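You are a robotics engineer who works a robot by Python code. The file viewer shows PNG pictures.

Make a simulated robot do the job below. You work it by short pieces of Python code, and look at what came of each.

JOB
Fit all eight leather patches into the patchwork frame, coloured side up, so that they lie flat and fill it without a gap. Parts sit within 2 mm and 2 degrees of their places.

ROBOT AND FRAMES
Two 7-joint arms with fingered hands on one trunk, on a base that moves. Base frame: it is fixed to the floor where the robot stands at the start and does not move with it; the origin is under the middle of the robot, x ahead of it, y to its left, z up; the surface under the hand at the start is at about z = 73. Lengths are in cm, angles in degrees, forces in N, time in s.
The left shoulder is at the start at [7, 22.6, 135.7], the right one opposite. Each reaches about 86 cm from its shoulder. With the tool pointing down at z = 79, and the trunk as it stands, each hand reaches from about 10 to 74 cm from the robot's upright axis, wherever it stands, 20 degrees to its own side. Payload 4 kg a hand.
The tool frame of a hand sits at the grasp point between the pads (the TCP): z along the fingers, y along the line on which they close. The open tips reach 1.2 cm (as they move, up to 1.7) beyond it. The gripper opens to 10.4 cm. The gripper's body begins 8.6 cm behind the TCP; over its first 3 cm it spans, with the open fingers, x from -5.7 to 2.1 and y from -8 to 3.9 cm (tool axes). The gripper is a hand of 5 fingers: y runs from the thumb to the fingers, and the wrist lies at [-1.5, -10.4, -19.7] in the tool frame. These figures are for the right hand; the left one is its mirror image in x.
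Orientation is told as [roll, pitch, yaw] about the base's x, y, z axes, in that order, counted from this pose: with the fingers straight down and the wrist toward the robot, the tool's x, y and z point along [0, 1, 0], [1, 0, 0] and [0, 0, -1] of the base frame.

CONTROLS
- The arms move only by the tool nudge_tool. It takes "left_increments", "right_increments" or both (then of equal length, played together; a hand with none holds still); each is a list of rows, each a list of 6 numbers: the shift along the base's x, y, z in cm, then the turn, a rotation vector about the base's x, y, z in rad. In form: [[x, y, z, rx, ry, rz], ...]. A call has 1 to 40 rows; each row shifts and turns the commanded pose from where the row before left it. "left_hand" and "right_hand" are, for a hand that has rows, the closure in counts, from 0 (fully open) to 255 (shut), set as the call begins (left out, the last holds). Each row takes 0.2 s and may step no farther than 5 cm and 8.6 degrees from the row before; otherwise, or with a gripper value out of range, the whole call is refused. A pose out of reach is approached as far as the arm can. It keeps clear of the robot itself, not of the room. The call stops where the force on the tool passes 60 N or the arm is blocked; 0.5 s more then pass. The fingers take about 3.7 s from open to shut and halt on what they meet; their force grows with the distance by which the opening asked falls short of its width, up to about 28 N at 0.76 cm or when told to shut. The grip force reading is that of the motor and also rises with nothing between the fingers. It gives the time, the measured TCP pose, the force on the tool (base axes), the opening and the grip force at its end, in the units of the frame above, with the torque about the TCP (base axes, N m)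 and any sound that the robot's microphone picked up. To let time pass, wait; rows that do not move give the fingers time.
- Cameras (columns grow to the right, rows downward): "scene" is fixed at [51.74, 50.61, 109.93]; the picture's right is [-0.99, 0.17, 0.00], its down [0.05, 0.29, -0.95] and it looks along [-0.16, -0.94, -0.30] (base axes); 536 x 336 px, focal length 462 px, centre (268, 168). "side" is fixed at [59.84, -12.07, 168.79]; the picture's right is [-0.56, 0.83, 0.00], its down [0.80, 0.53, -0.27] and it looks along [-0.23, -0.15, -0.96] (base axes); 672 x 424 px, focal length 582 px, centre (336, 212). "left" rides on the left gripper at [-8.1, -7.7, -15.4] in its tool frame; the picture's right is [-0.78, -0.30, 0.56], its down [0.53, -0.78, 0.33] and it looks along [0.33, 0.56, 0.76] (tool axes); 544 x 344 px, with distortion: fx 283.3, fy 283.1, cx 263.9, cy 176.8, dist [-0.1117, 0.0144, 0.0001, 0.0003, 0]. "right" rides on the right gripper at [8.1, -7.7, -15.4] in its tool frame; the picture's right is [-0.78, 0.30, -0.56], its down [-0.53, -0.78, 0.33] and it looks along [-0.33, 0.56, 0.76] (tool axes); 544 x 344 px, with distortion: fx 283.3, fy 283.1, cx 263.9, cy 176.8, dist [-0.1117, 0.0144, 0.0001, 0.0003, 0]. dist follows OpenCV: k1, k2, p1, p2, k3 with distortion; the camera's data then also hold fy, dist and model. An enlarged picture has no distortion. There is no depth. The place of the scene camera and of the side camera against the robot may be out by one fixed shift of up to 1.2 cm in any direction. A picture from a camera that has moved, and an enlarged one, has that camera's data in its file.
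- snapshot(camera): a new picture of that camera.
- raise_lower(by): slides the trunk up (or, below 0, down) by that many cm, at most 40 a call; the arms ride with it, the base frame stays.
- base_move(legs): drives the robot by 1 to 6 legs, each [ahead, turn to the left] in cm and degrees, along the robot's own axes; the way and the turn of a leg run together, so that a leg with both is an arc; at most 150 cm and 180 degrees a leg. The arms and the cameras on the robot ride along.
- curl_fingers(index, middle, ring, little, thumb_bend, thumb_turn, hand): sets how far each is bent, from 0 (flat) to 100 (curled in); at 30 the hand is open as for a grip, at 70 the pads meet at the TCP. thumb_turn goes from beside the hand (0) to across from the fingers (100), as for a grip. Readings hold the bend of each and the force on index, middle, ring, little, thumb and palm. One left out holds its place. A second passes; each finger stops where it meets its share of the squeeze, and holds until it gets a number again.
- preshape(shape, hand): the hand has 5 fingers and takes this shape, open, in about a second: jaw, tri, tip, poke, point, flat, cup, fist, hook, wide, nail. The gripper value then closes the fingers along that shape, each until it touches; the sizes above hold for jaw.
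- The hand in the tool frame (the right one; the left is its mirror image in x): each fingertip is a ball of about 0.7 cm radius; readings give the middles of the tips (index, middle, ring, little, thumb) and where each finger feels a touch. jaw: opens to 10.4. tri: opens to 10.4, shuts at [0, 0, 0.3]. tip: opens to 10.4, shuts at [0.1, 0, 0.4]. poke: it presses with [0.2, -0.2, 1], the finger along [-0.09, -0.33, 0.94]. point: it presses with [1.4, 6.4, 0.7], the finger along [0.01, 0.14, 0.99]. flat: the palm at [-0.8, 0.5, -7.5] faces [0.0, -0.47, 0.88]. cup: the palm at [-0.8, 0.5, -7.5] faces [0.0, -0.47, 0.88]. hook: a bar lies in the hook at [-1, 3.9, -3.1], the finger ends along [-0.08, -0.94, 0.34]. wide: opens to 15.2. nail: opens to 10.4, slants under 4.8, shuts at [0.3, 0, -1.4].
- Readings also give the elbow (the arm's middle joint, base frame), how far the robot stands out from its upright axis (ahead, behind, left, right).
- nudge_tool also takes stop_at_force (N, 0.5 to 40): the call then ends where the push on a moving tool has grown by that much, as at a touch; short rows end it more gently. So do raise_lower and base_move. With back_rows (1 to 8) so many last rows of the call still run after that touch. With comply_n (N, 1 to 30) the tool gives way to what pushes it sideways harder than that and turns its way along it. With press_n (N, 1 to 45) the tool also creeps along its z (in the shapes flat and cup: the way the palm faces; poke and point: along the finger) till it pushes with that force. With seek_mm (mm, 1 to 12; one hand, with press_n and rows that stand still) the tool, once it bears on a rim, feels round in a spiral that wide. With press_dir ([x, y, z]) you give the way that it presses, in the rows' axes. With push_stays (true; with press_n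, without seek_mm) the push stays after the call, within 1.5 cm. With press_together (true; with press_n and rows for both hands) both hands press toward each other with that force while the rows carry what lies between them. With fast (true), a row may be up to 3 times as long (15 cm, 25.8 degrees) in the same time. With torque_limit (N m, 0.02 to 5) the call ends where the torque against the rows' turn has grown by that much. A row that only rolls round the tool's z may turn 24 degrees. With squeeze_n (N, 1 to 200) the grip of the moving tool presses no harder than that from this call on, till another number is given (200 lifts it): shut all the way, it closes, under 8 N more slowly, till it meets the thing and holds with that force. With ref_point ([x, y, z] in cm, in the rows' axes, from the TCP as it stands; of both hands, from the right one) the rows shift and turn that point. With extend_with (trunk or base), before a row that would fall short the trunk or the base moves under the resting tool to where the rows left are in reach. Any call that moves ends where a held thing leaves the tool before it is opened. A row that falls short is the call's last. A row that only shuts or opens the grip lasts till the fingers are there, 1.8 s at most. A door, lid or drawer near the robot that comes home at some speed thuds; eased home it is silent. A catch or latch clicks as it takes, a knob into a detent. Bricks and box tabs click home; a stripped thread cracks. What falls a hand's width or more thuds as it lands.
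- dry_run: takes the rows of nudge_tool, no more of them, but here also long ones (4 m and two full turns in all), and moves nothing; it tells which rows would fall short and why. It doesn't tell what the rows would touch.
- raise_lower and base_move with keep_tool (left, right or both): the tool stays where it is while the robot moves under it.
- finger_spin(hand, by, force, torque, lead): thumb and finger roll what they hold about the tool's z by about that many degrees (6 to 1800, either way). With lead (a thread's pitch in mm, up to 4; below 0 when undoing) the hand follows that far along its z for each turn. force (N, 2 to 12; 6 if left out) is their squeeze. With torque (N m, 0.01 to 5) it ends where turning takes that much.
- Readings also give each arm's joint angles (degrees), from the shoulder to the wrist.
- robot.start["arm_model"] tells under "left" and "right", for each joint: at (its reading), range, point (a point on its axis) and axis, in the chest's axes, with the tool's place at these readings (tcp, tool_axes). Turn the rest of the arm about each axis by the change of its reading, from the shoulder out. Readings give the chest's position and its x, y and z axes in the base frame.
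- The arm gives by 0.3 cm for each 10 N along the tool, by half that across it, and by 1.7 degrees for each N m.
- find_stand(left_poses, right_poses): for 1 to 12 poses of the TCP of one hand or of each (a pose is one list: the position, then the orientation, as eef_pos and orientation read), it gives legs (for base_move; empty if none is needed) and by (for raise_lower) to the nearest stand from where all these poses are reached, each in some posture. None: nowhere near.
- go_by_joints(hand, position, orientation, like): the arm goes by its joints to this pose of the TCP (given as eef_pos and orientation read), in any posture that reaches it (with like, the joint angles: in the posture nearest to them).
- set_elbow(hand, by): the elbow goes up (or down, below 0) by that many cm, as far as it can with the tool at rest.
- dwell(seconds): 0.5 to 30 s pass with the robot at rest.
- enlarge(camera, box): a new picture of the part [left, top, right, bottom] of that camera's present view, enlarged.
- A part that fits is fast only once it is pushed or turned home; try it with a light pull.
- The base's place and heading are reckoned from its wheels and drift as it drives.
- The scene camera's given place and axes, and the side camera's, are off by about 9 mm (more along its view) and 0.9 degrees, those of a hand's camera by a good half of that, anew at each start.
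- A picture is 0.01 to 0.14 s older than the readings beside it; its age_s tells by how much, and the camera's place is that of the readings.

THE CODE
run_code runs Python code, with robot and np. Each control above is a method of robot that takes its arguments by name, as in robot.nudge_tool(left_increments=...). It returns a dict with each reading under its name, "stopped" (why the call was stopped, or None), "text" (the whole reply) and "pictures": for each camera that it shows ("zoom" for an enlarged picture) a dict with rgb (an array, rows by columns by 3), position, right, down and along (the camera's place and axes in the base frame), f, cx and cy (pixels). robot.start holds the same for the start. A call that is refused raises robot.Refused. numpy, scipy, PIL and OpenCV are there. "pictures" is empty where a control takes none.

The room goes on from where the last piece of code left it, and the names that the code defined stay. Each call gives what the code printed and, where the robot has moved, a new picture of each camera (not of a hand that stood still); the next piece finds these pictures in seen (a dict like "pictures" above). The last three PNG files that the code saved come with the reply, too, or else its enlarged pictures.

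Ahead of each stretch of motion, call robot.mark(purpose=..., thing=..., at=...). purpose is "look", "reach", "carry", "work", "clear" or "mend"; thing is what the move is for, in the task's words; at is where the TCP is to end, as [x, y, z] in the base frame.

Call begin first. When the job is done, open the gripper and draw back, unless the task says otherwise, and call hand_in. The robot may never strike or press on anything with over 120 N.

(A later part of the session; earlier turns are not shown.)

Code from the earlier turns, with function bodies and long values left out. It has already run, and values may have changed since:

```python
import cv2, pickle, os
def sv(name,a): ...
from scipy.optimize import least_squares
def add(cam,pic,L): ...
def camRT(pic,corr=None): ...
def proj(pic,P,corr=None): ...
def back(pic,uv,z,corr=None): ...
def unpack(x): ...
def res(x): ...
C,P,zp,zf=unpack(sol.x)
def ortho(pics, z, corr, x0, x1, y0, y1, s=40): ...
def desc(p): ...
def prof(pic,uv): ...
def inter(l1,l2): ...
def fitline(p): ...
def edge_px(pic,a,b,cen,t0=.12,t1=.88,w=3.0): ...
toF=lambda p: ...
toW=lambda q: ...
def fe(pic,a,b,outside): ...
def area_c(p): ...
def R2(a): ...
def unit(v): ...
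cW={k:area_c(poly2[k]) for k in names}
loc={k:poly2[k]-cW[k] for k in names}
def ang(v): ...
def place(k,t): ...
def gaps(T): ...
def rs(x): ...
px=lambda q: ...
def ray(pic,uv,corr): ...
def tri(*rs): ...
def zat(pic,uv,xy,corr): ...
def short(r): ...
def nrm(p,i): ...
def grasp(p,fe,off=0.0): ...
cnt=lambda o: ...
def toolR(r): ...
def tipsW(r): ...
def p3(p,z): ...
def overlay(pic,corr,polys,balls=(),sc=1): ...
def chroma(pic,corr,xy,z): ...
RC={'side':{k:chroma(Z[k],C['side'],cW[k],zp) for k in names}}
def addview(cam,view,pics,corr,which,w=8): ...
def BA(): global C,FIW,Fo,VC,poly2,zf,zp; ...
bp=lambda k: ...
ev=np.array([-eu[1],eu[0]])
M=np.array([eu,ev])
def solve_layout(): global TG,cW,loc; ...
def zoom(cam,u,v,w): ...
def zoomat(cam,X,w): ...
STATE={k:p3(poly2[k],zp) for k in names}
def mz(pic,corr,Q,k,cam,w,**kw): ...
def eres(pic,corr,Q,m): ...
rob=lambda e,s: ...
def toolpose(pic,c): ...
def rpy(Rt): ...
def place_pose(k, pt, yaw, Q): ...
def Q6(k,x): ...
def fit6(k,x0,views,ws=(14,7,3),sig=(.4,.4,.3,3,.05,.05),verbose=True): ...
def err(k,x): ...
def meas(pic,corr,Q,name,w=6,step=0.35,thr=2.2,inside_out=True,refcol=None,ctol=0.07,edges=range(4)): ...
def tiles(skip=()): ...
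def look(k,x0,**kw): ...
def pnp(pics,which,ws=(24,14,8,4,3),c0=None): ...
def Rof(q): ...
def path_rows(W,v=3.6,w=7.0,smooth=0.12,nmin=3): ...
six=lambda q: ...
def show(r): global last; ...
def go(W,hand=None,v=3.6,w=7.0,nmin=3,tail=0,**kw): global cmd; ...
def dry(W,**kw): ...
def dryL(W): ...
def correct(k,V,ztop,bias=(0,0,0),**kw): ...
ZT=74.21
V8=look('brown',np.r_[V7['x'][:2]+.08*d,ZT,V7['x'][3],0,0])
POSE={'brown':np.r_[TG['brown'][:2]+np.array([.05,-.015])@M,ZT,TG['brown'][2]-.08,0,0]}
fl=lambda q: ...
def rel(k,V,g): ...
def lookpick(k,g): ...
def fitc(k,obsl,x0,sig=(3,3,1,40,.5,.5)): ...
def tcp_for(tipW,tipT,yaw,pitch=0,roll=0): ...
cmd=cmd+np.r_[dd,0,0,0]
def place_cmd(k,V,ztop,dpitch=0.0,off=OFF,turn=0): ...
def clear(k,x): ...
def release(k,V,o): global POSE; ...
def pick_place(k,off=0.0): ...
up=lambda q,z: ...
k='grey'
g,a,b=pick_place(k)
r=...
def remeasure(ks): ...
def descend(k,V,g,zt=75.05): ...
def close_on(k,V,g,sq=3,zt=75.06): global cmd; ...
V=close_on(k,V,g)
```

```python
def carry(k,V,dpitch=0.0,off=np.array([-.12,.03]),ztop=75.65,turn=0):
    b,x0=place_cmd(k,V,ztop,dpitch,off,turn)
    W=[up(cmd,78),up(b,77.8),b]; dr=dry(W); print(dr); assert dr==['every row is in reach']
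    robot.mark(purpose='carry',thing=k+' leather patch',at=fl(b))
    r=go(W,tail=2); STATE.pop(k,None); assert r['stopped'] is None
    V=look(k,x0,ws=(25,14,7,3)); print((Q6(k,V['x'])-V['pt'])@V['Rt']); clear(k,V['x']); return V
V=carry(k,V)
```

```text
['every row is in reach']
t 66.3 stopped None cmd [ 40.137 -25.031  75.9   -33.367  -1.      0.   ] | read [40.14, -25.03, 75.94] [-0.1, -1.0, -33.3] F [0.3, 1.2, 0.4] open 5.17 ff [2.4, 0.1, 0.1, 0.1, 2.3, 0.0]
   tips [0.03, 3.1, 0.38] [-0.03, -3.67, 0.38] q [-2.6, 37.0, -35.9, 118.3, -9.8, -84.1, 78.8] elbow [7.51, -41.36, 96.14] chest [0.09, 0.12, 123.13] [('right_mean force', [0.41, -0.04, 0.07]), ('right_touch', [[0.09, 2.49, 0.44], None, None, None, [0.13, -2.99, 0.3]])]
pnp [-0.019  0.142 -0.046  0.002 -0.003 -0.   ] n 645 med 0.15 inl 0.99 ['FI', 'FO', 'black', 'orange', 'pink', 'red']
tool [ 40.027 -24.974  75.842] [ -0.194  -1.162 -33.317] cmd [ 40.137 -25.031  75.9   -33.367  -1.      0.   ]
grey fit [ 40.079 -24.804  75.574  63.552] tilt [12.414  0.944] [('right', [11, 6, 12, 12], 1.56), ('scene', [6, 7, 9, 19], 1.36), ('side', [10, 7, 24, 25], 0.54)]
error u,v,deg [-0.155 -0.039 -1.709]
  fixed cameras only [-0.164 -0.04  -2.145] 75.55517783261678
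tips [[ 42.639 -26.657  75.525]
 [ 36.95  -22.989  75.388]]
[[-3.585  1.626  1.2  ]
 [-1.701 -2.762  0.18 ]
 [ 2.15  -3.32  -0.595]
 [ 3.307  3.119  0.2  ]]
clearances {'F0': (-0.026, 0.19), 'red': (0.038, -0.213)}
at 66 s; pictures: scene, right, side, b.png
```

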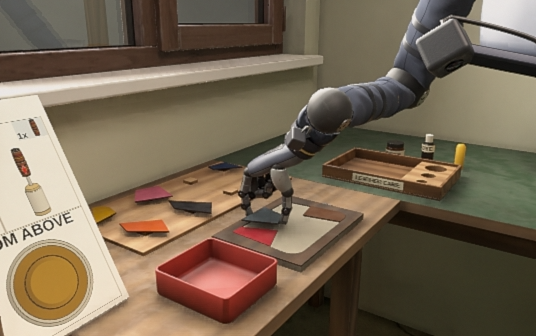

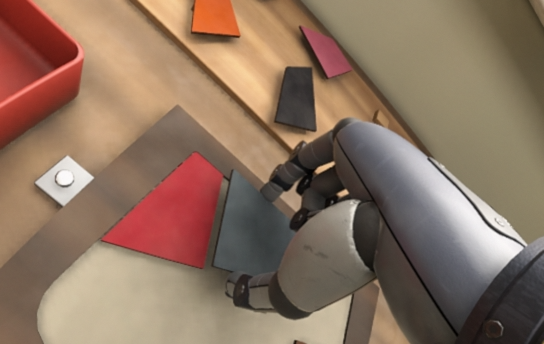

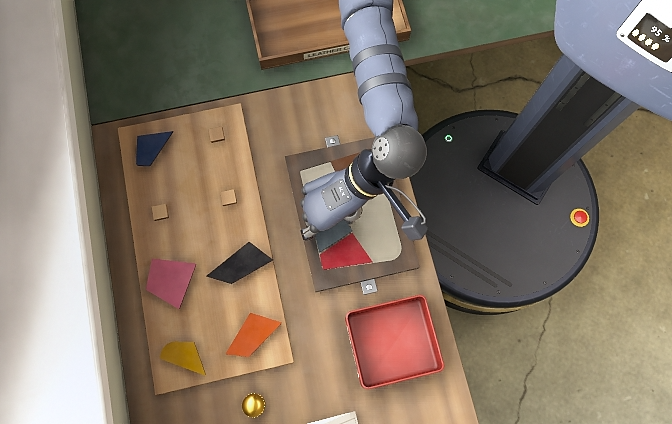

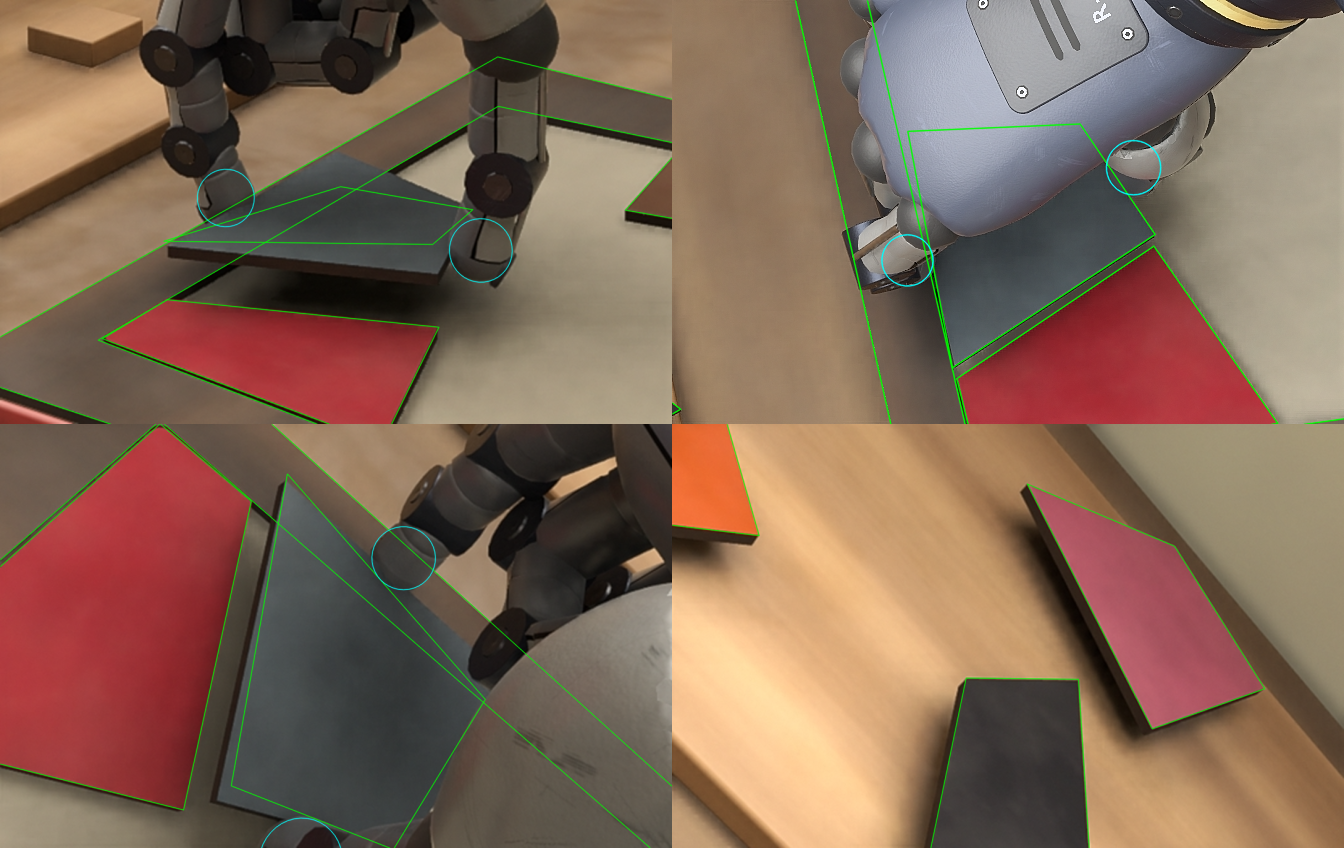

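```python
CT={'grey':.028,'black':.035,'navy':.06}
def mz(pic,corr,Q,k,cam,w,**kw):
    if k=='FI': m=meas(pic,corr,Q,k,w,inside_out=False,thr=4,step=.4,refcol=np.array([.405,.32,.275]),ctol=.045)
    elif k=='FO': m=meas(pic,corr,Q,k,w,thr=3,step=.5,refcol=np.array([.405,.32,.275]),ctol=.045)
    else: m=meas(pic,corr,Q,k,w,refcol=RC[cam][k],step=.25,ctol=CT.get(k,.06),**kw)
    if len(m)<3: return None
    return tuple(np.array([q[i] for q in m]) for i in range(4))
def x_from(k,Q):
    a=loc[k]; b=Q[:,:2]-Q[:,:2].mean(0); A=a-a.mean(0); d=np.degrees(np.arctan2((A[:,0]*b[:,1]-A[:,1]*b[:,0]).sum(),(A*b).sum()))
    return least_squares(lambda x:(Q6(k,x)-Q).ravel(),np.r_[Q.mean(0),d,0,0]).x
def look(k,x0,Qt=None,**kw):
    V=dict(r=last,p=tiles((k,)),sc=zoomat('scene',x0[:3],90),sd=zoomat('side',x0[:3],112))
    c=pnp(V['p'],[q for q in STATE if q!=k]); pt,Rt=toolpose(V['p'][0],c); print('tool',pt,rpy(Rt),'-cmd',pt-cmd[:3])
    if Qt is not None: x0=x_from(k,pt+Qt@Rt.T); print('  from the hand',err(k,x0),x0[2]); kw.setdefault('ws',(8,5,3))
    vs=[('right',V['p'][0],c),('scene',V['sc'],C['scene']),('side',V['sd'],C['side'])]
    x=fit6(k,x0,vs,**kw); print('error u,v,deg',err(k,x))
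    x2=fit6(k,x,vs[1:],ws=(4,3),verbose=False); print('  fixed cameras only',err(k,x2),x2[2])
    tw=pt+np.array(last['right_fingertips'])@Rt.T; B=[(tw[0],.7),(tw[4],.75)]; print('tips',tw[0],tw[4])
    PP=[v for q,v in STATE.items() if q!=k]+[Q6(k,x)]
    sv('b.png',np.vstack([np.hstack([cv2.resize(overlay(V['sc'],C['scene'],PP,B,2),(672,424),interpolation=cv2.INTER_AREA),overlay(V['sd'],C['side'],PP,B)]),
        np.hstack([cv2.resize(overlay(V['p'][0],c,*A,2),(672,424),interpolation=cv2.INTER_AREA) for A in ((PP,B),([],[]))])]))
    V.update(c=c,x=x,pt=pt,Rt=Rt,vs=vs,tw=tw,Qt=(Q6(k,x)-pt)@Rt); return V
Qt=np.array([[-3.748,1.813,.294],[-1.901,-2.707,.209],[1.998,-3.435,.184],[3.27,3.031,.293]])
V=look(k,V['x'],Qt); print(V['Qt']); clear(k,V['x'])
def release(k,V,o):
    robot.mark(purpose='clear',thing=k+' leather patch',at=fl(cmd))
    r=robot.nudge_tool(right_increments=[[0.]*6],right_hand=cnt(o)); show(r)
    V2=look(k,np.r_[V['x'][:2],ZT+.01,V['x'][3],0,0],ws=(9,5,3)); clear(k,V2['x']); print('shift in the fall',err(k,V2['x'])-err(k,V['x']))
    POSE[k]=V2['x']; STATE[k]=Q6(k,V2['x']); return V2
def carry(k,V,dpitch=0.0,off=np.array([-.12,.04]),ztop=75.7,turn=0):
    b,x0=place_cmd(k,V,ztop,dpitch,off,turn)
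    W=[up(cmd,78),up(b,77.8),b]; dr=dry(W); print(dr); assert dr==['every row is in reach']
    robot.mark(purpose='carry',thing=k+' leather patch',at=fl(b))
    r=go(W,tail=2); STATE.pop(k,None); assert r['stopped'] is None
    V=look(k,x0,V['Qt']); print(V['Qt']); clear(k,V['x']); return V
```

```text
pnp [-0.019  0.143 -0.046  0.002 -0.003 -0.   ] n 648 med 0.14 inl 0.99 ['FI', 'FO', 'black', 'orange', 'pink', 'red']
tool [ 40.027 -24.975  75.841] [ -0.192  -1.163 -33.317] -cmd [-0.11   0.056 -0.059]
  from the hand [-0.026 -0.01  -0.171] 75.59085556399191
grey fit [ 40.016 -24.934  75.564  65.099] tilt [ 0.    -0.175] [('right', [4, 8, 24, 21], 0.16), ('scene', [18, 8, 24, 27], 0.2), ('side', [10, 7, 24, 21], 0.15)]
error u,v,deg [-0.017  0.004 -0.161]
  fixed cameras only [-0.021  0.008 -0.089] 75.56632296849915
tips [ 42.639 -26.657  75.524] [ 36.95  -22.989  75.387]
[[-3.759  1.825  0.328]
 [-1.913 -2.695  0.239]
 [ 1.986 -3.424  0.206]
 [ 3.259  3.041  0.314]]
clearances {'F0': (0.03, 0.054), 'red': (0.085, 0.013)}
at 66 s; pictures: b.png
```

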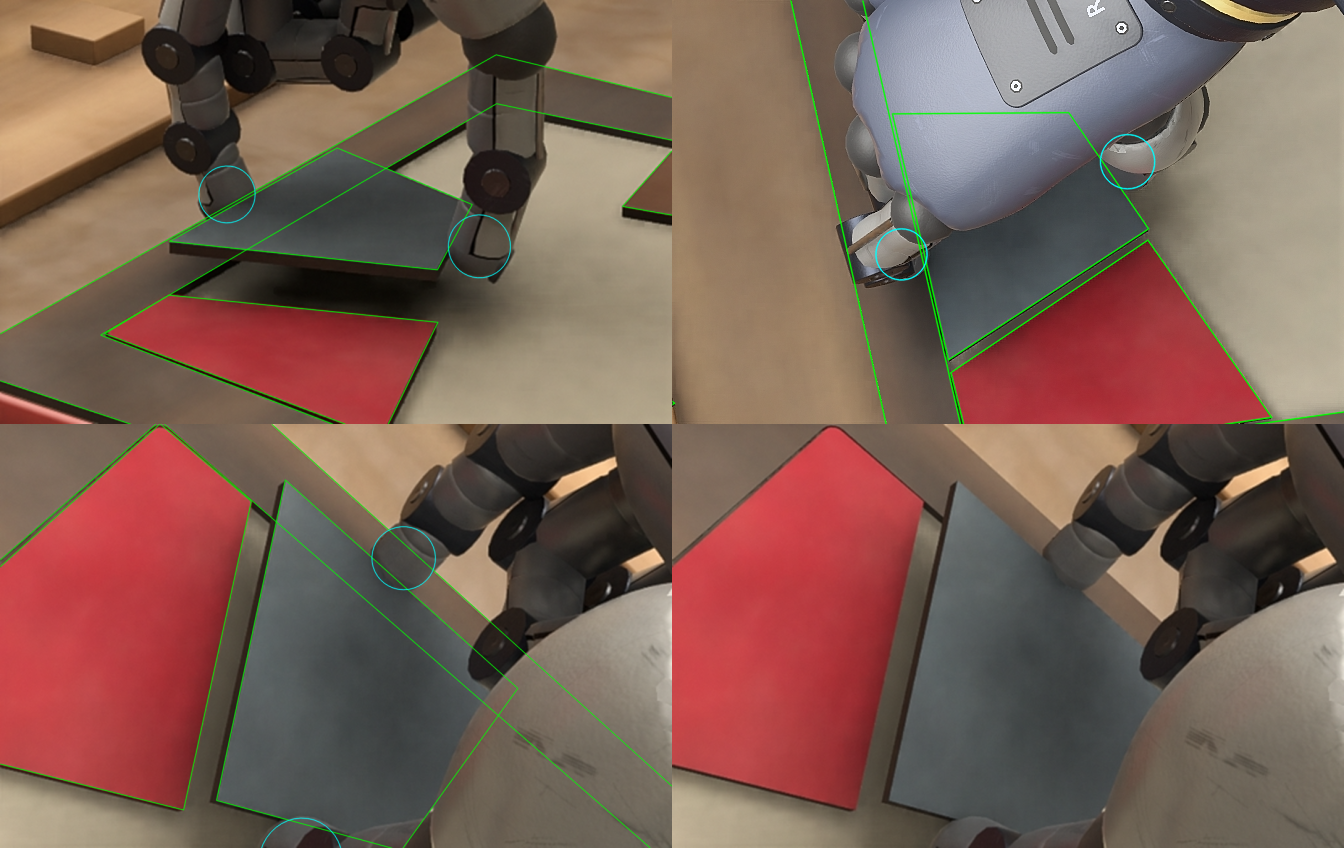

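```python
def settle(k,V,ztop,bias,o,lo=0.018,hi=0.12):
    x=correct(k,V,ztop,bias,tail=2)
    V=look(k,x,V['Qt']); m=np.array(list(clear(k,V['x']).values()))
    if m.min()>lo and np.abs(err(k,V['x'])[:2]-np.array(bias[:2])).max()<hi/2: V=release(k,V,o); print('RELEASED')
    return V
V=settle(k,V,75.05,(0,-.005,.15),7.0)
```

```text
t 67.6 stopped None cmd [ 40.119 -25.037  75.386 -33.056  -1.      0.   ] | read [40.17, -25.06, 75.53] [-0.1, -1.2, -32.8] F [-0.7, 0.4, -0.6] open 5.17 ff [2.3, 0.1, 0.0, 0.1, 2.3, 0.0]
   tips [0.03, 3.1, 0.38] [0.04, -3.74, 0.3] q [-2.7, 37.0, -36.1, 117.7, -9.9, -83.2, 78.8] elbow [7.51, -41.36, 96.14] chest [0.09, 0.11, 123.13] [('right_mean force', [-0.22, -0.24, -0.03]), ('right_touch', [[0.11, 2.53, 0.36], None, None, None, [0.17, -3.02, 0.3]])]
pnp [-0.045  0.104  0.06   0.    -0.001 -0.003] n 633 med 0.14 inl 0.99 ['FI', 'FO', 'black', 'orange', 'pink', 'red']
tool [ 40.054 -24.989  75.418] [ -0.238  -1.168 -32.858] -cmd [-0.066  0.048  0.033]
  from the hand [-0.024  0.033  0.298] 75.14125785267066
grey fit [ 40.044 -24.922  75.137  64.95 ] tilt [ 0.12  -0.328] [('right', [6, 8, 24, 21], 0.11), ('scene', [18, 8, 24, 27], 0.15), ('side', [8, 8, 24, 22], 0.11)]
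error u,v,deg [-0.045  0.016 -0.311]
  fixed cameras only [-0.048  0.013 -0.389] 75.1375566327634
tips [ 42.679 -26.651  75.101] [ 36.939 -22.931  75.042]
clearances {'F0': (0.008, 0.051), 'red': (0.072, -0.018)}
at 68 s; pictures: scene, right, side, b.png
```

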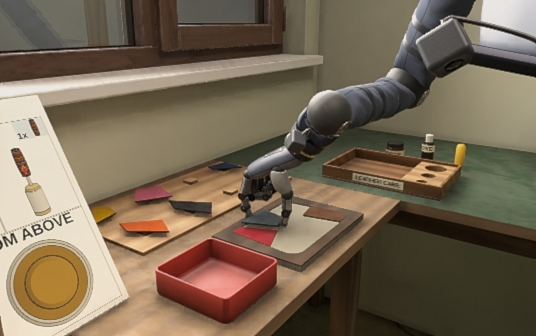

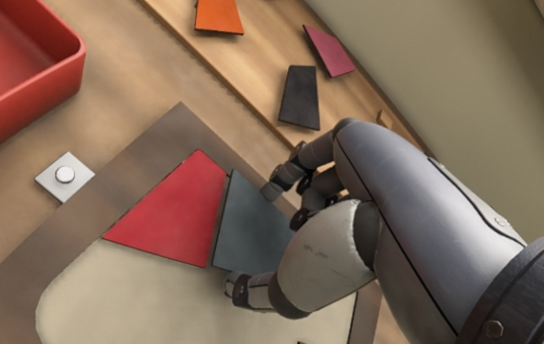

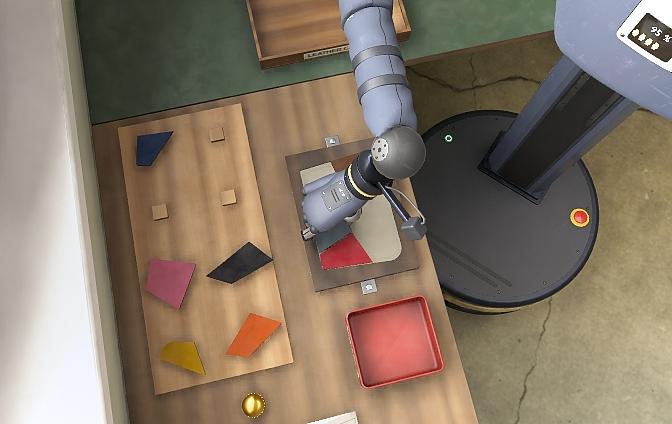

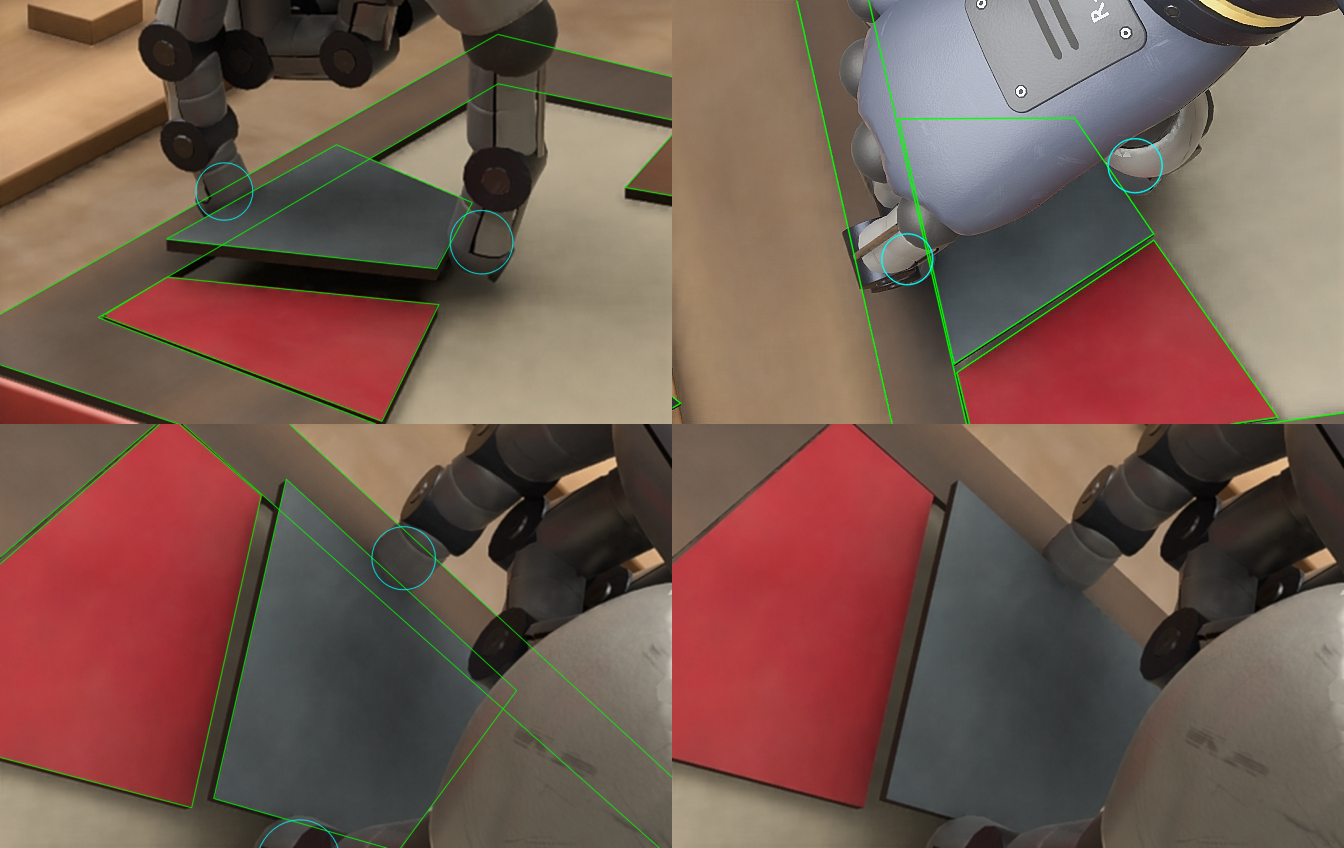

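```python
V=settle(k,V,75.04,(0,-.005,.15),7.0)
```

```text
t 68.9 stopped None cmd [ 40.074 -25.055  75.289 -32.596  -1.      0.   ] | read [40.17, -24.96, 75.34] [0.0, -1.1, -32.3] F [-0.5, 0.2, -0.2] open 5.17 ff [2.4, 0.0, 0.1, 0.1, 2.4, 0.0]
   tips [0.03, 3.1, 0.38] [0.04, -3.74, 0.3] q [-2.9, 37.2, -36.2, 117.6, -10.0, -82.6, 78.6] elbow [7.46, -41.35, 95.95] chest [0.09, 0.11, 123.13] [('right_mean force', [0.08, -0.12, 0.05]), ('right_touch', [[0.1, 2.62, 0.41], None, None, None, [0.26, -2.99, 0.27]])]
pnp [-0.051  0.234 -0.007  0.002 -0.002 -0.001] n 577 med 0.13 inl 0.98 ['FI', 'FO', 'black', 'orange', 'pink', 'red']
tool [ 39.986 -24.978  75.311] [ -0.214  -1.205 -32.34 ] -cmd [-0.087  0.076  0.023]
  from the hand [-0.007 -0.04   0.208] 75.03001402641505
grey fit [ 39.979 -24.911  75.031  65.481] tilt [ 0.136 -0.362] [('right', [3, 8, 24, 21], 0.14), ('scene', [18, 6, 24, 27], 0.1), ('side', [12, 9, 24, 22], 0.21)]
error u,v,deg [-0.008 -0.039  0.221]
  fixed cameras only [-0.011 -0.04   0.165] 75.0325142274584
tips [ 42.627 -26.616  74.997] [ 36.853 -22.949  74.933]
clearances {'F0': (0.098, 0.074), 'red': (0.053, 0.025)}
t 70.2 stopped None cmd [ 40.074 -25.055  75.289 -32.596  -1.      0.   ] | read [40.16, -24.97, 75.33] [-0.1, -1.1, -32.4] F [0.7, -0.3, 0.2] open 7.23 ff [0.0, 0.0, 0.0, 0.0, 0.0, 0.0]
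   tips [0.04, 4.23, 0.44] [0.01, -4.31, 0.28] q [-2.9, 37.2, -36.2, 117.6, -10.0, -82.6, 78.6] elbow [7.46, -41.35, 95.95] chest [0.09, 0.11, 123.13] [('right_mean force', [0.13, -0.21, 0.04])]
pnp [-0.055  0.234 -0.007  0.001 -0.002 -0.002] n 596 med 0.16 inl 0.98 ['FI', 'FO', 'black', 'orange', 'pink', 'red']
tool [ 39.98  -24.988  75.3  ] [ -0.223  -1.203 -32.362] -cmd [-0.093  0.067  0.011]
grey fit [ 39.969 -24.872  74.214  65.788] tilt [ 0.04  -0.179] [('right', [17, 8, 24, 27], 0.1), ('scene', [18, 14, 24, 26], 0.11), ('side', [14, 10, 24, 24], 0.25)]
error u,v,deg [-0.03  -0.072  0.528]
  fixed cameras only [-0.035 -0.072  0.502] 74.21508633170986
tips [ 43.581 -27.224  74.949] [ 36.35  -22.677  74.93 ]
clearances {'F0': (0.151, 0.09), 'red': (0.0, 0.007)}
shift in the fall [-0.022 -0.033  0.307]
RELEASED
at 70 s; pictures: scene, right, side, b.png
```

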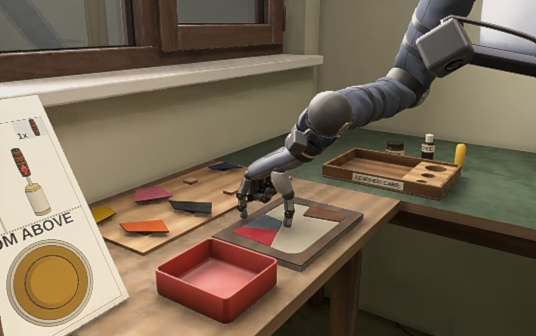

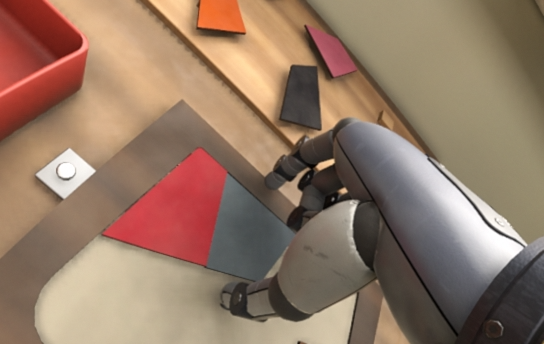

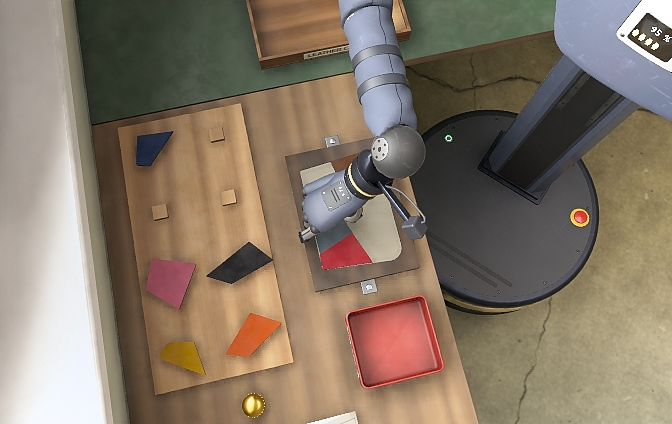

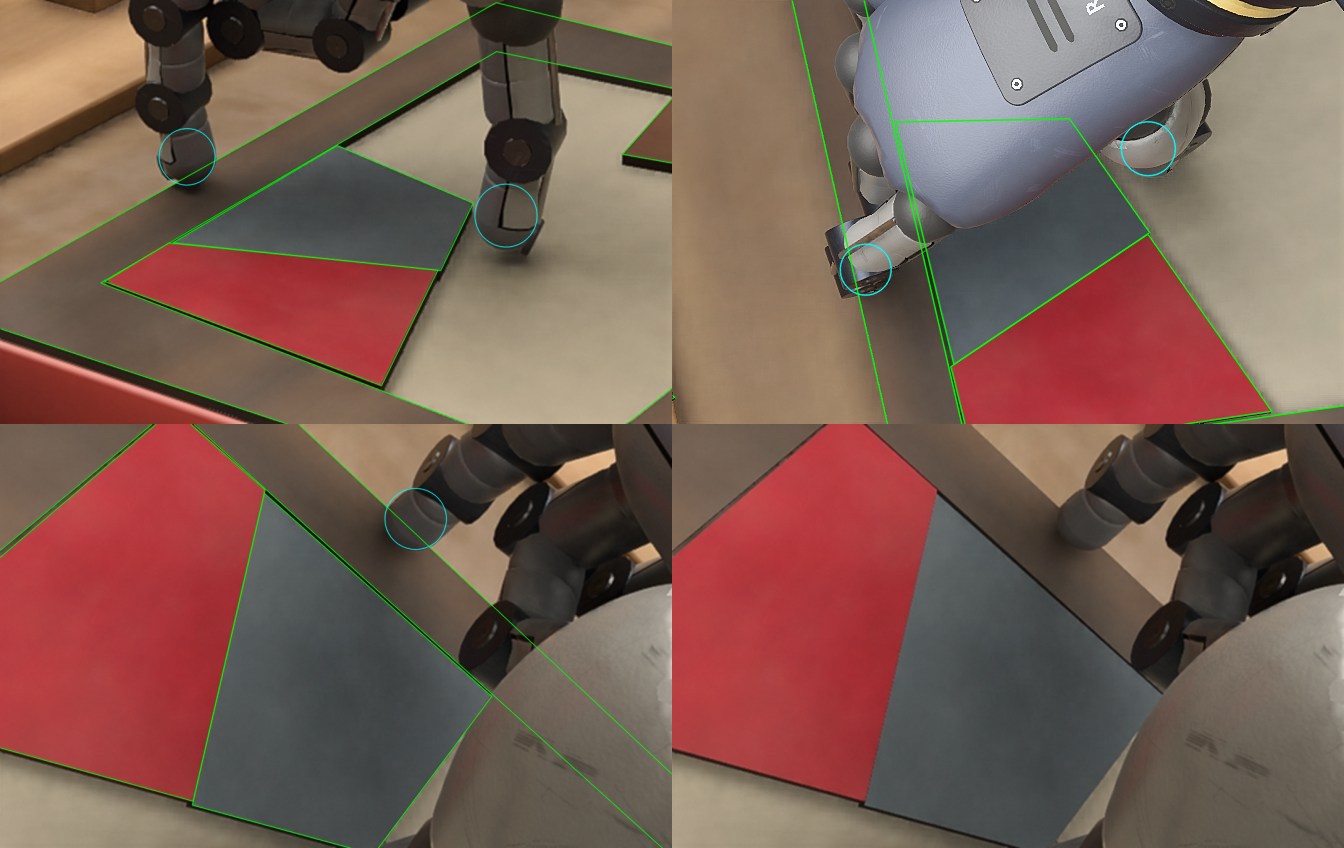

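```python
Qb=STATE['brown'][:,:2]; print('brown: thumb offset at the end of the push',(V8['tw'][4][:2]-Qb[0])@nrm(Qb,0))
def push_home(k,V,tip,edge,gap,dirF,zc,dpitch,endoff):
    Q=STATE[k][:,:2]; n=nrm(Q,edge); tw=V['tw'][tip]; dist=(tw[:2]-Q[edge])@n; d=unit(np.array(dirF,float))@M
    ty=last['right_fingertips'][tip][1]; dz=zc-(tw[2]-ty*np.radians(dpitch))
    L=(dist-endoff)/(-n@d)+gap; print('dist',dist,'way',L,'dz',dz)
    w1=cmd+np.r_[0.45*L*d,dz,0,dpitch,0]; w2=cmd+np.r_[L*d,dz,0,dpitch,0]
    robot.mark(purpose='work',thing=k+' leather patch',at=fl(w2))
    r=go([w1,w2],v=0.5,stop_at_force=5)
    V2=look(k,POSE[k]+np.r_[gap*d*.7,0,0,0,0],ws=(9,5,3)); clear(k,V2['x']); POSE[k]=V2['x']; STATE[k]=Q6(k,V2['x']); return V2
eo=(V8['tw'][4][:2]-Qb[0])@nrm(Qb,0)
V=push_home('grey',V,4,1,.12,(-.25,1),74.80,-1.3,eo)
```

```text
brown: thumb offset at the end of the push 0.37190546712028977
dist 1.2087488233579018 way 0.9629228332000538 dz -0.031971051937361494
t 71.5 stopped None cmd [ 40.916 -25.521  75.257 -32.596  -2.3     0.   ] | read [41.1, -25.47, 75.41] [-0.2, -2.1, -32.3] F [-0.7, -0.1, 0.2] open 7.22 ff [0.1, 0.0, 0.0, 0.0, 0.5, 0.1]
   tips [0.04, 4.23, 0.44] [0.01, -4.31, 0.28] q [-2.2, 37.2, -36.0, 116.4, -10.5, -81.7, 78.5] elbow [7.74, -41.59, 96.2] chest [0.08, 0.12, 123.13] [('right_touch', [None, None, None, None, [0.13, -3.91, 0.88]])]
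pnp [-0.004  0.135  0.002 -0.    -0.001 -0.002] n 605 med 0.16 inl 0.94 ['FI', 'FO', 'black', 'orange', 'pink', 'red']
tool [ 40.849 -25.477  75.258] [ -0.29   -2.277 -32.348] -cmd [-0.067  0.043  0.001]
grey fit [ 40.082 -24.944  74.214  65.323] tilt [ 0.011 -0.239] [('right', [6, 0, 23, 26], 0.12), ('scene', [15, 8, 24, 26], 0.14), ('side', [13, 6, 24, 23], 0.13)]
error u,v,deg [-0.054  0.059  0.063]
  fixed cameras only [-0.059  0.061  0.073] 74.21604568404508
tips [ 44.455 -27.716  74.986] [ 37.225 -23.172  74.807]
clearances {'F0': (-0.01, -0.014), 'red': (0.055, 0.008)}
at 72 s; pictures: scene, right, side, b.png
```

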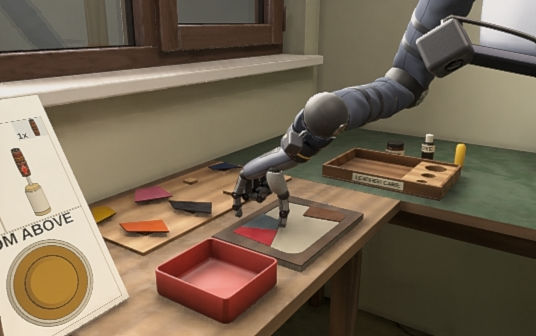

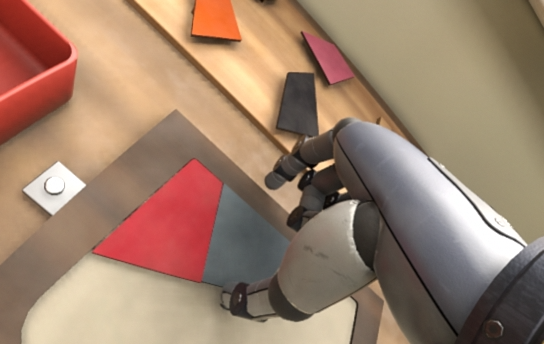

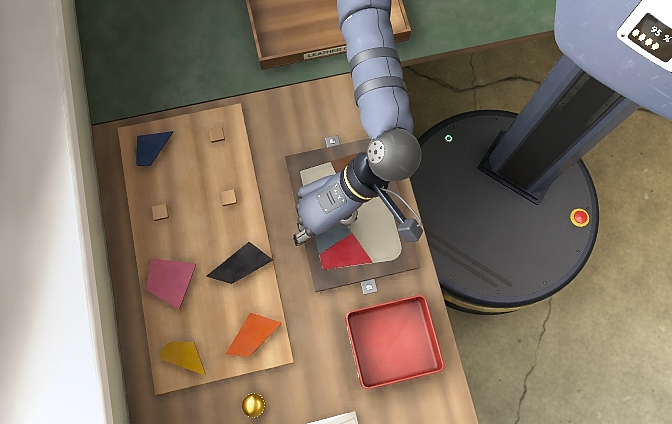

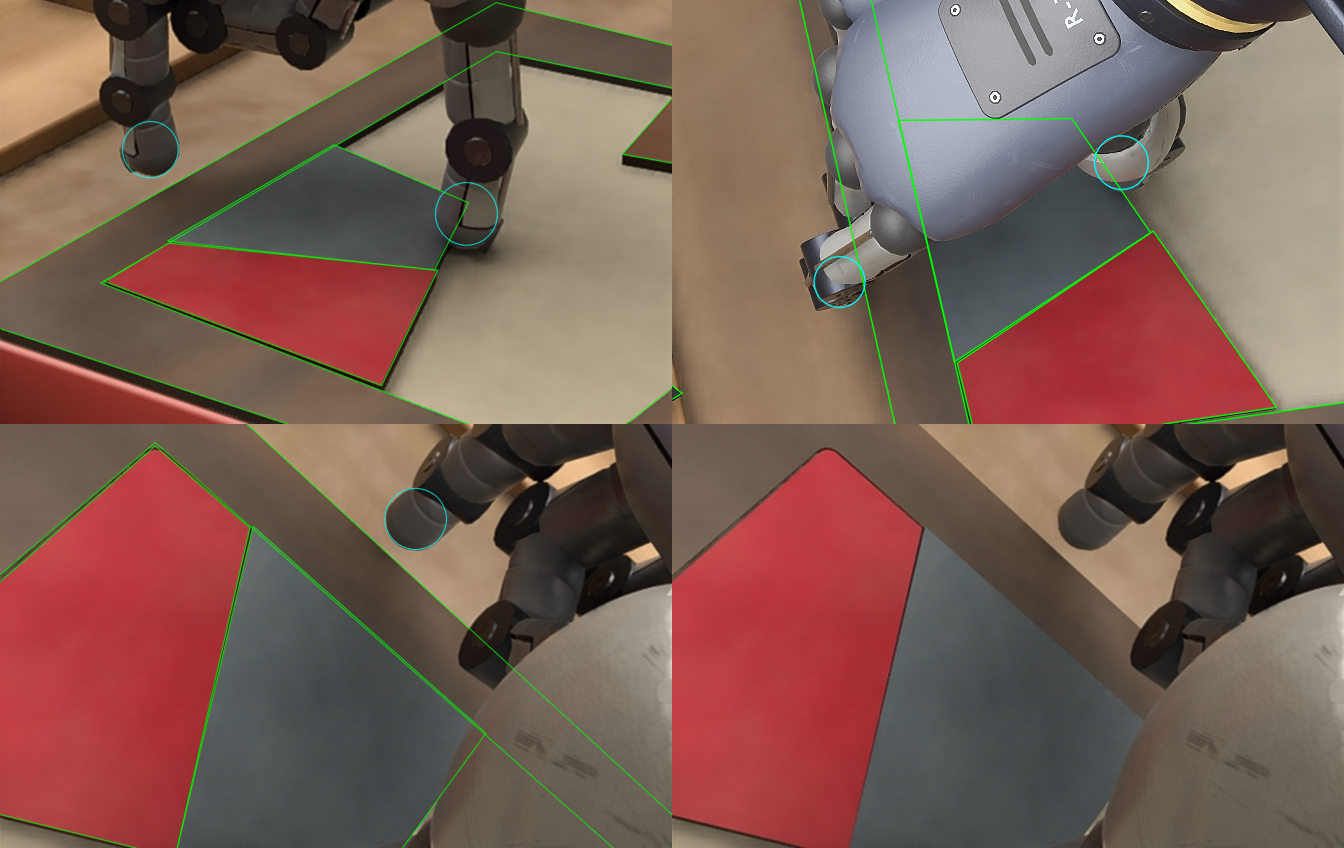

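```python
k='navy'; g,a,b=pick_place(k,-.75); print(g)
W=[up(cmd,77.8)-np.r_[.7*ev,0,0,0,0],up(a,77.3)]; dr=dry(W); print(dr); assert dr==['every row is in reach']
robot.mark(purpose='reach',thing='navy leather patch',at=fl(a))
r=go(W,hand=cnt(g['w']+1.6))
V=lookpick(k,g); remeasure(['grey','red'])
```

```text
{'mid': array([ 46.036, -58.86 ]), 'yaw': np.float64(37.27773022439554), 'w': np.float64(5.699676857108399), 'mf': (np.float64(0.7676000975868816), np.float64(1.581805947828994)), 'mt': (np.float64(1.5417430493520754), np.float64(4.656480264103358))}
['every row is in reach']
t 75.6 stopped None cmd [ 46.1   -58.811  77.3    37.278  -1.      0.   ] | read [46.11, -58.89, 77.36] [-0.2, -1.3, 37.5] F [0.0, 1.3, -0.2] open 7.52 ff [0.0, 0.0, 0.0, 0.0, 0.0, 0.1]
   tips [0.04, 4.31, 0.34] [-0.03, -4.55, 0.3] q [23.0, 64.9, -37.9, 47.2, 123.6, -55.8, -87.2] elbow [14.45, -51.93, 109.89] chest [0.08, 0.1, 123.08] []
pnp [-0.007  0.117  0.016 -0.    -0.002 -0.003] n 265 med 0.11 inl 1.0 ['black', 'navy', 'pink', 'yellow']
tool [ 46.087 -58.777  77.154] [-0.188 -1.479 37.484] -cmd [-0.013  0.035 -0.146]
grip mid in tool x,y -0.03520567182285295 -0.09061000434895677 z 77.15401294546866 yaw err 0.20629616921723226
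grey fit [ 40.084 -24.939  74.219  65.28 ] tilt [-0.018 -0.209] [('scene', [18, 14, 24, 26], 0.17), ('side', [18, 14, 24, 27], 0.16)]
    error [-0.06   0.057  0.019]
red fit [ 41.955 -20.427  74.218 -99.287] tilt [-0.164  0.182] [('scene', [31, 8, 25, 21], 0.22), ('side', [31, 8, 25, 22], 0.19)]
    error [ 0.028 -0.025  0.459]
at 76 s; pictures: scene, right, side, b.png
```

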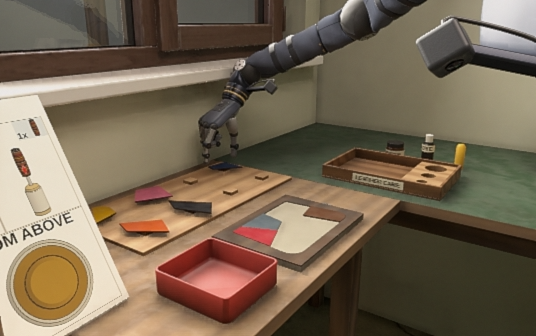

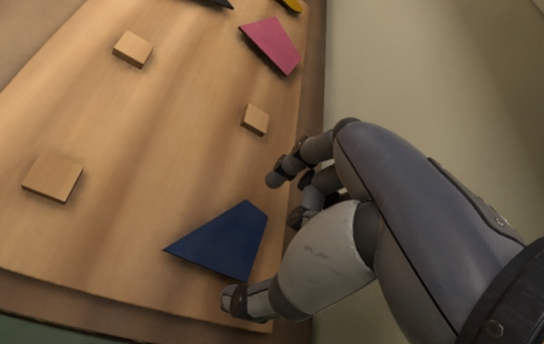

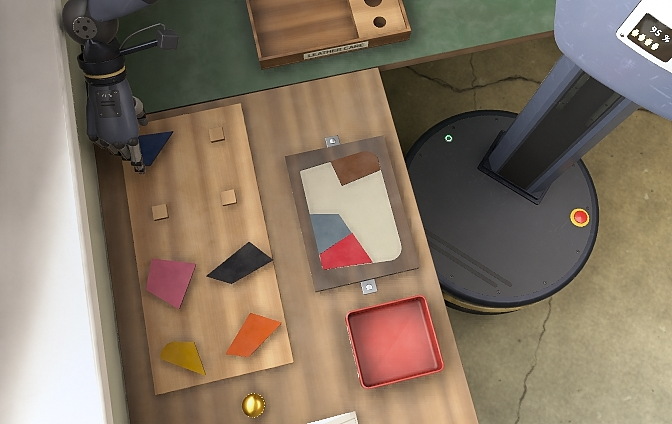

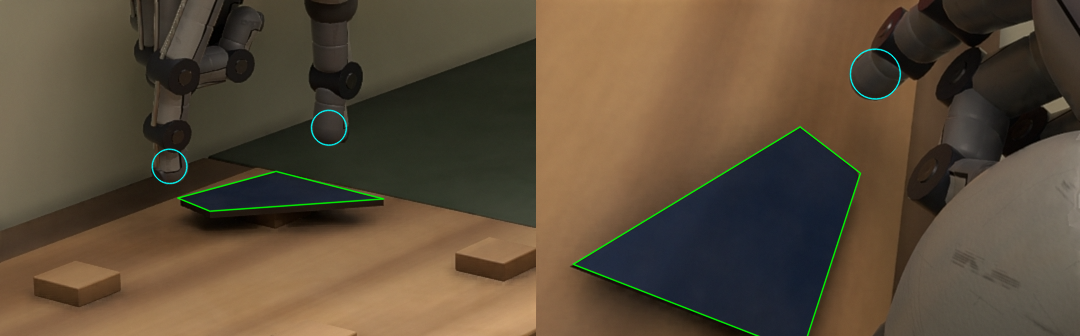

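```python
def descend(k,V,g,zt=75.06):
    y=V['Rt'][:2,1]; dd=np.r_[g['mid']+.16*y-V['pt'][:2],zt-V['pt'][2],0,-0.8-rpy(V['Rt'])[1],0]
    r=go([cmd+dd],v=3); return lookpick(k,g)
def close_on(k,V,g,sq=3,zt=75.06):
    global cmd
    y=V['Rt'][:2,1]; dd=np.r_[g['mid']+.16*y-V['pt'][:2],zt-V['pt'][2]]
    if np.linalg.norm(dd[:2])<0.2: dd[:2]=0
    if abs(dd[2])<0.05: dd[2]=0
    assert np.linalg.norm(dd)<0.7
    r=robot.nudge_tool(right_increments=[[*map(float,dd),0.,0.,0.]]+[[0.]*6]*6,right_hand=255,squeeze_n=sq); cmd=cmd+np.r_[dd,0,0,0]; show(r)
    V=look(k,np.r_[cW[k],zp,0,0,0],ws=(16,10,6,3),sig=(.5,.5,.03,6,.01,.01)); Qt=V['Qt']; print(Qt)
    V['ok']=min(r['right_finger forces'][0],r['right_finger forces'][4])>0.6*sq and 0.1<Qt[:,2].mean()<0.36
    print('ok',V['ok']); return V
V=descend(k,V,g); V=close_on(k,V,g,sq=4)
```

```text
t 76.9 stopped None cmd [ 46.177 -58.797  75.206  37.278  -0.321   0.   ] | read [46.26, -58.97, 75.14] [0.0, -0.6, 37.4] F [0.0, 0.9, -0.3] open 7.52 ff [0.0, 0.0, 0.0, 0.0, 0.0, 0.0]
   tips [0.04, 4.31, 0.34] [-0.03, -4.55, 0.3] q [25.1, 61.4, -38.3, 41.9, 121.7, -56.6, -89.4] elbow [15.54, -50.92, 108.56] chest [0.1, 0.1, 123.08] []
pnp [ 0.047  0.103  0.198 -0.001 -0.002 -0.   ] n 242 med 0.1 inl 1.0 ['navy', 'pink']
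tool [ 46.255 -58.817  75.088] [-0.121 -0.733 37.405] -cmd [ 0.079 -0.02  -0.118]
grip mid in tool x,y 0.09898693446472737 -0.19944429416168596 z 75.08825964708784 yaw err 0.1275543197061637
t 79.5 stopped None cmd [ 46.177 -58.797  75.206  37.278  -0.321   0.   ] | read [46.25, -58.96, 75.15] [0.0, -0.6, 37.4] F [-0.6, 0.4, 0.3] open 5.19 ff [3.8, 0.1, 0.0, 0.1, 4.0, 0.0]
   tips [0.03, 3.16, 0.4] [-0.01, -3.66, 0.3] q [25.0, 61.4, -38.3, 42.0, 121.7, -56.6, -89.4] elbow [15.54, -50.92, 108.56] chest [0.09, 0.09, 123.08] [('right_mean force', [-0.08, -0.01, 0.06]), ('right_touch', [[-0.05, 2.62, 0.47], None, None, None, [0.04, -3.06, 0.31]])]
pnp [ 0.042  0.058  0.154  0.    -0.002  0.   ] n 99 med 0.05 inl 1.0 ['pink']
tool [ 46.22  -58.799  75.132] [-0.192 -0.646 37.395] -cmd [ 0.043 -0.002 -0.074]
navy fit [ 45.041 -58.611  74.841  -0.044] tilt [-0.561 -0.612] [('right', [16, 27, 4, 18], 0.13), ('scene', [18, 6, 1, 1], 0.21), ('side', [19, 27, 2, 0], 0.05)]
error u,v,deg [11.948 27.566 74.773]
  fixed cameras only [11.946 27.551 75.073] 74.8622474639885
tips [ 48.716 -56.854  74.768] [ 43.322 -61.028  74.791]
[[-1.413 -3.038  0.235]
 [ 4.761 -3.589  0.297]
 [ 0.871  2.597  0.309]
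 [-1.467  2.376  0.281]]
ok True
at 80 s; pictures: scene, right, side, b.png
```

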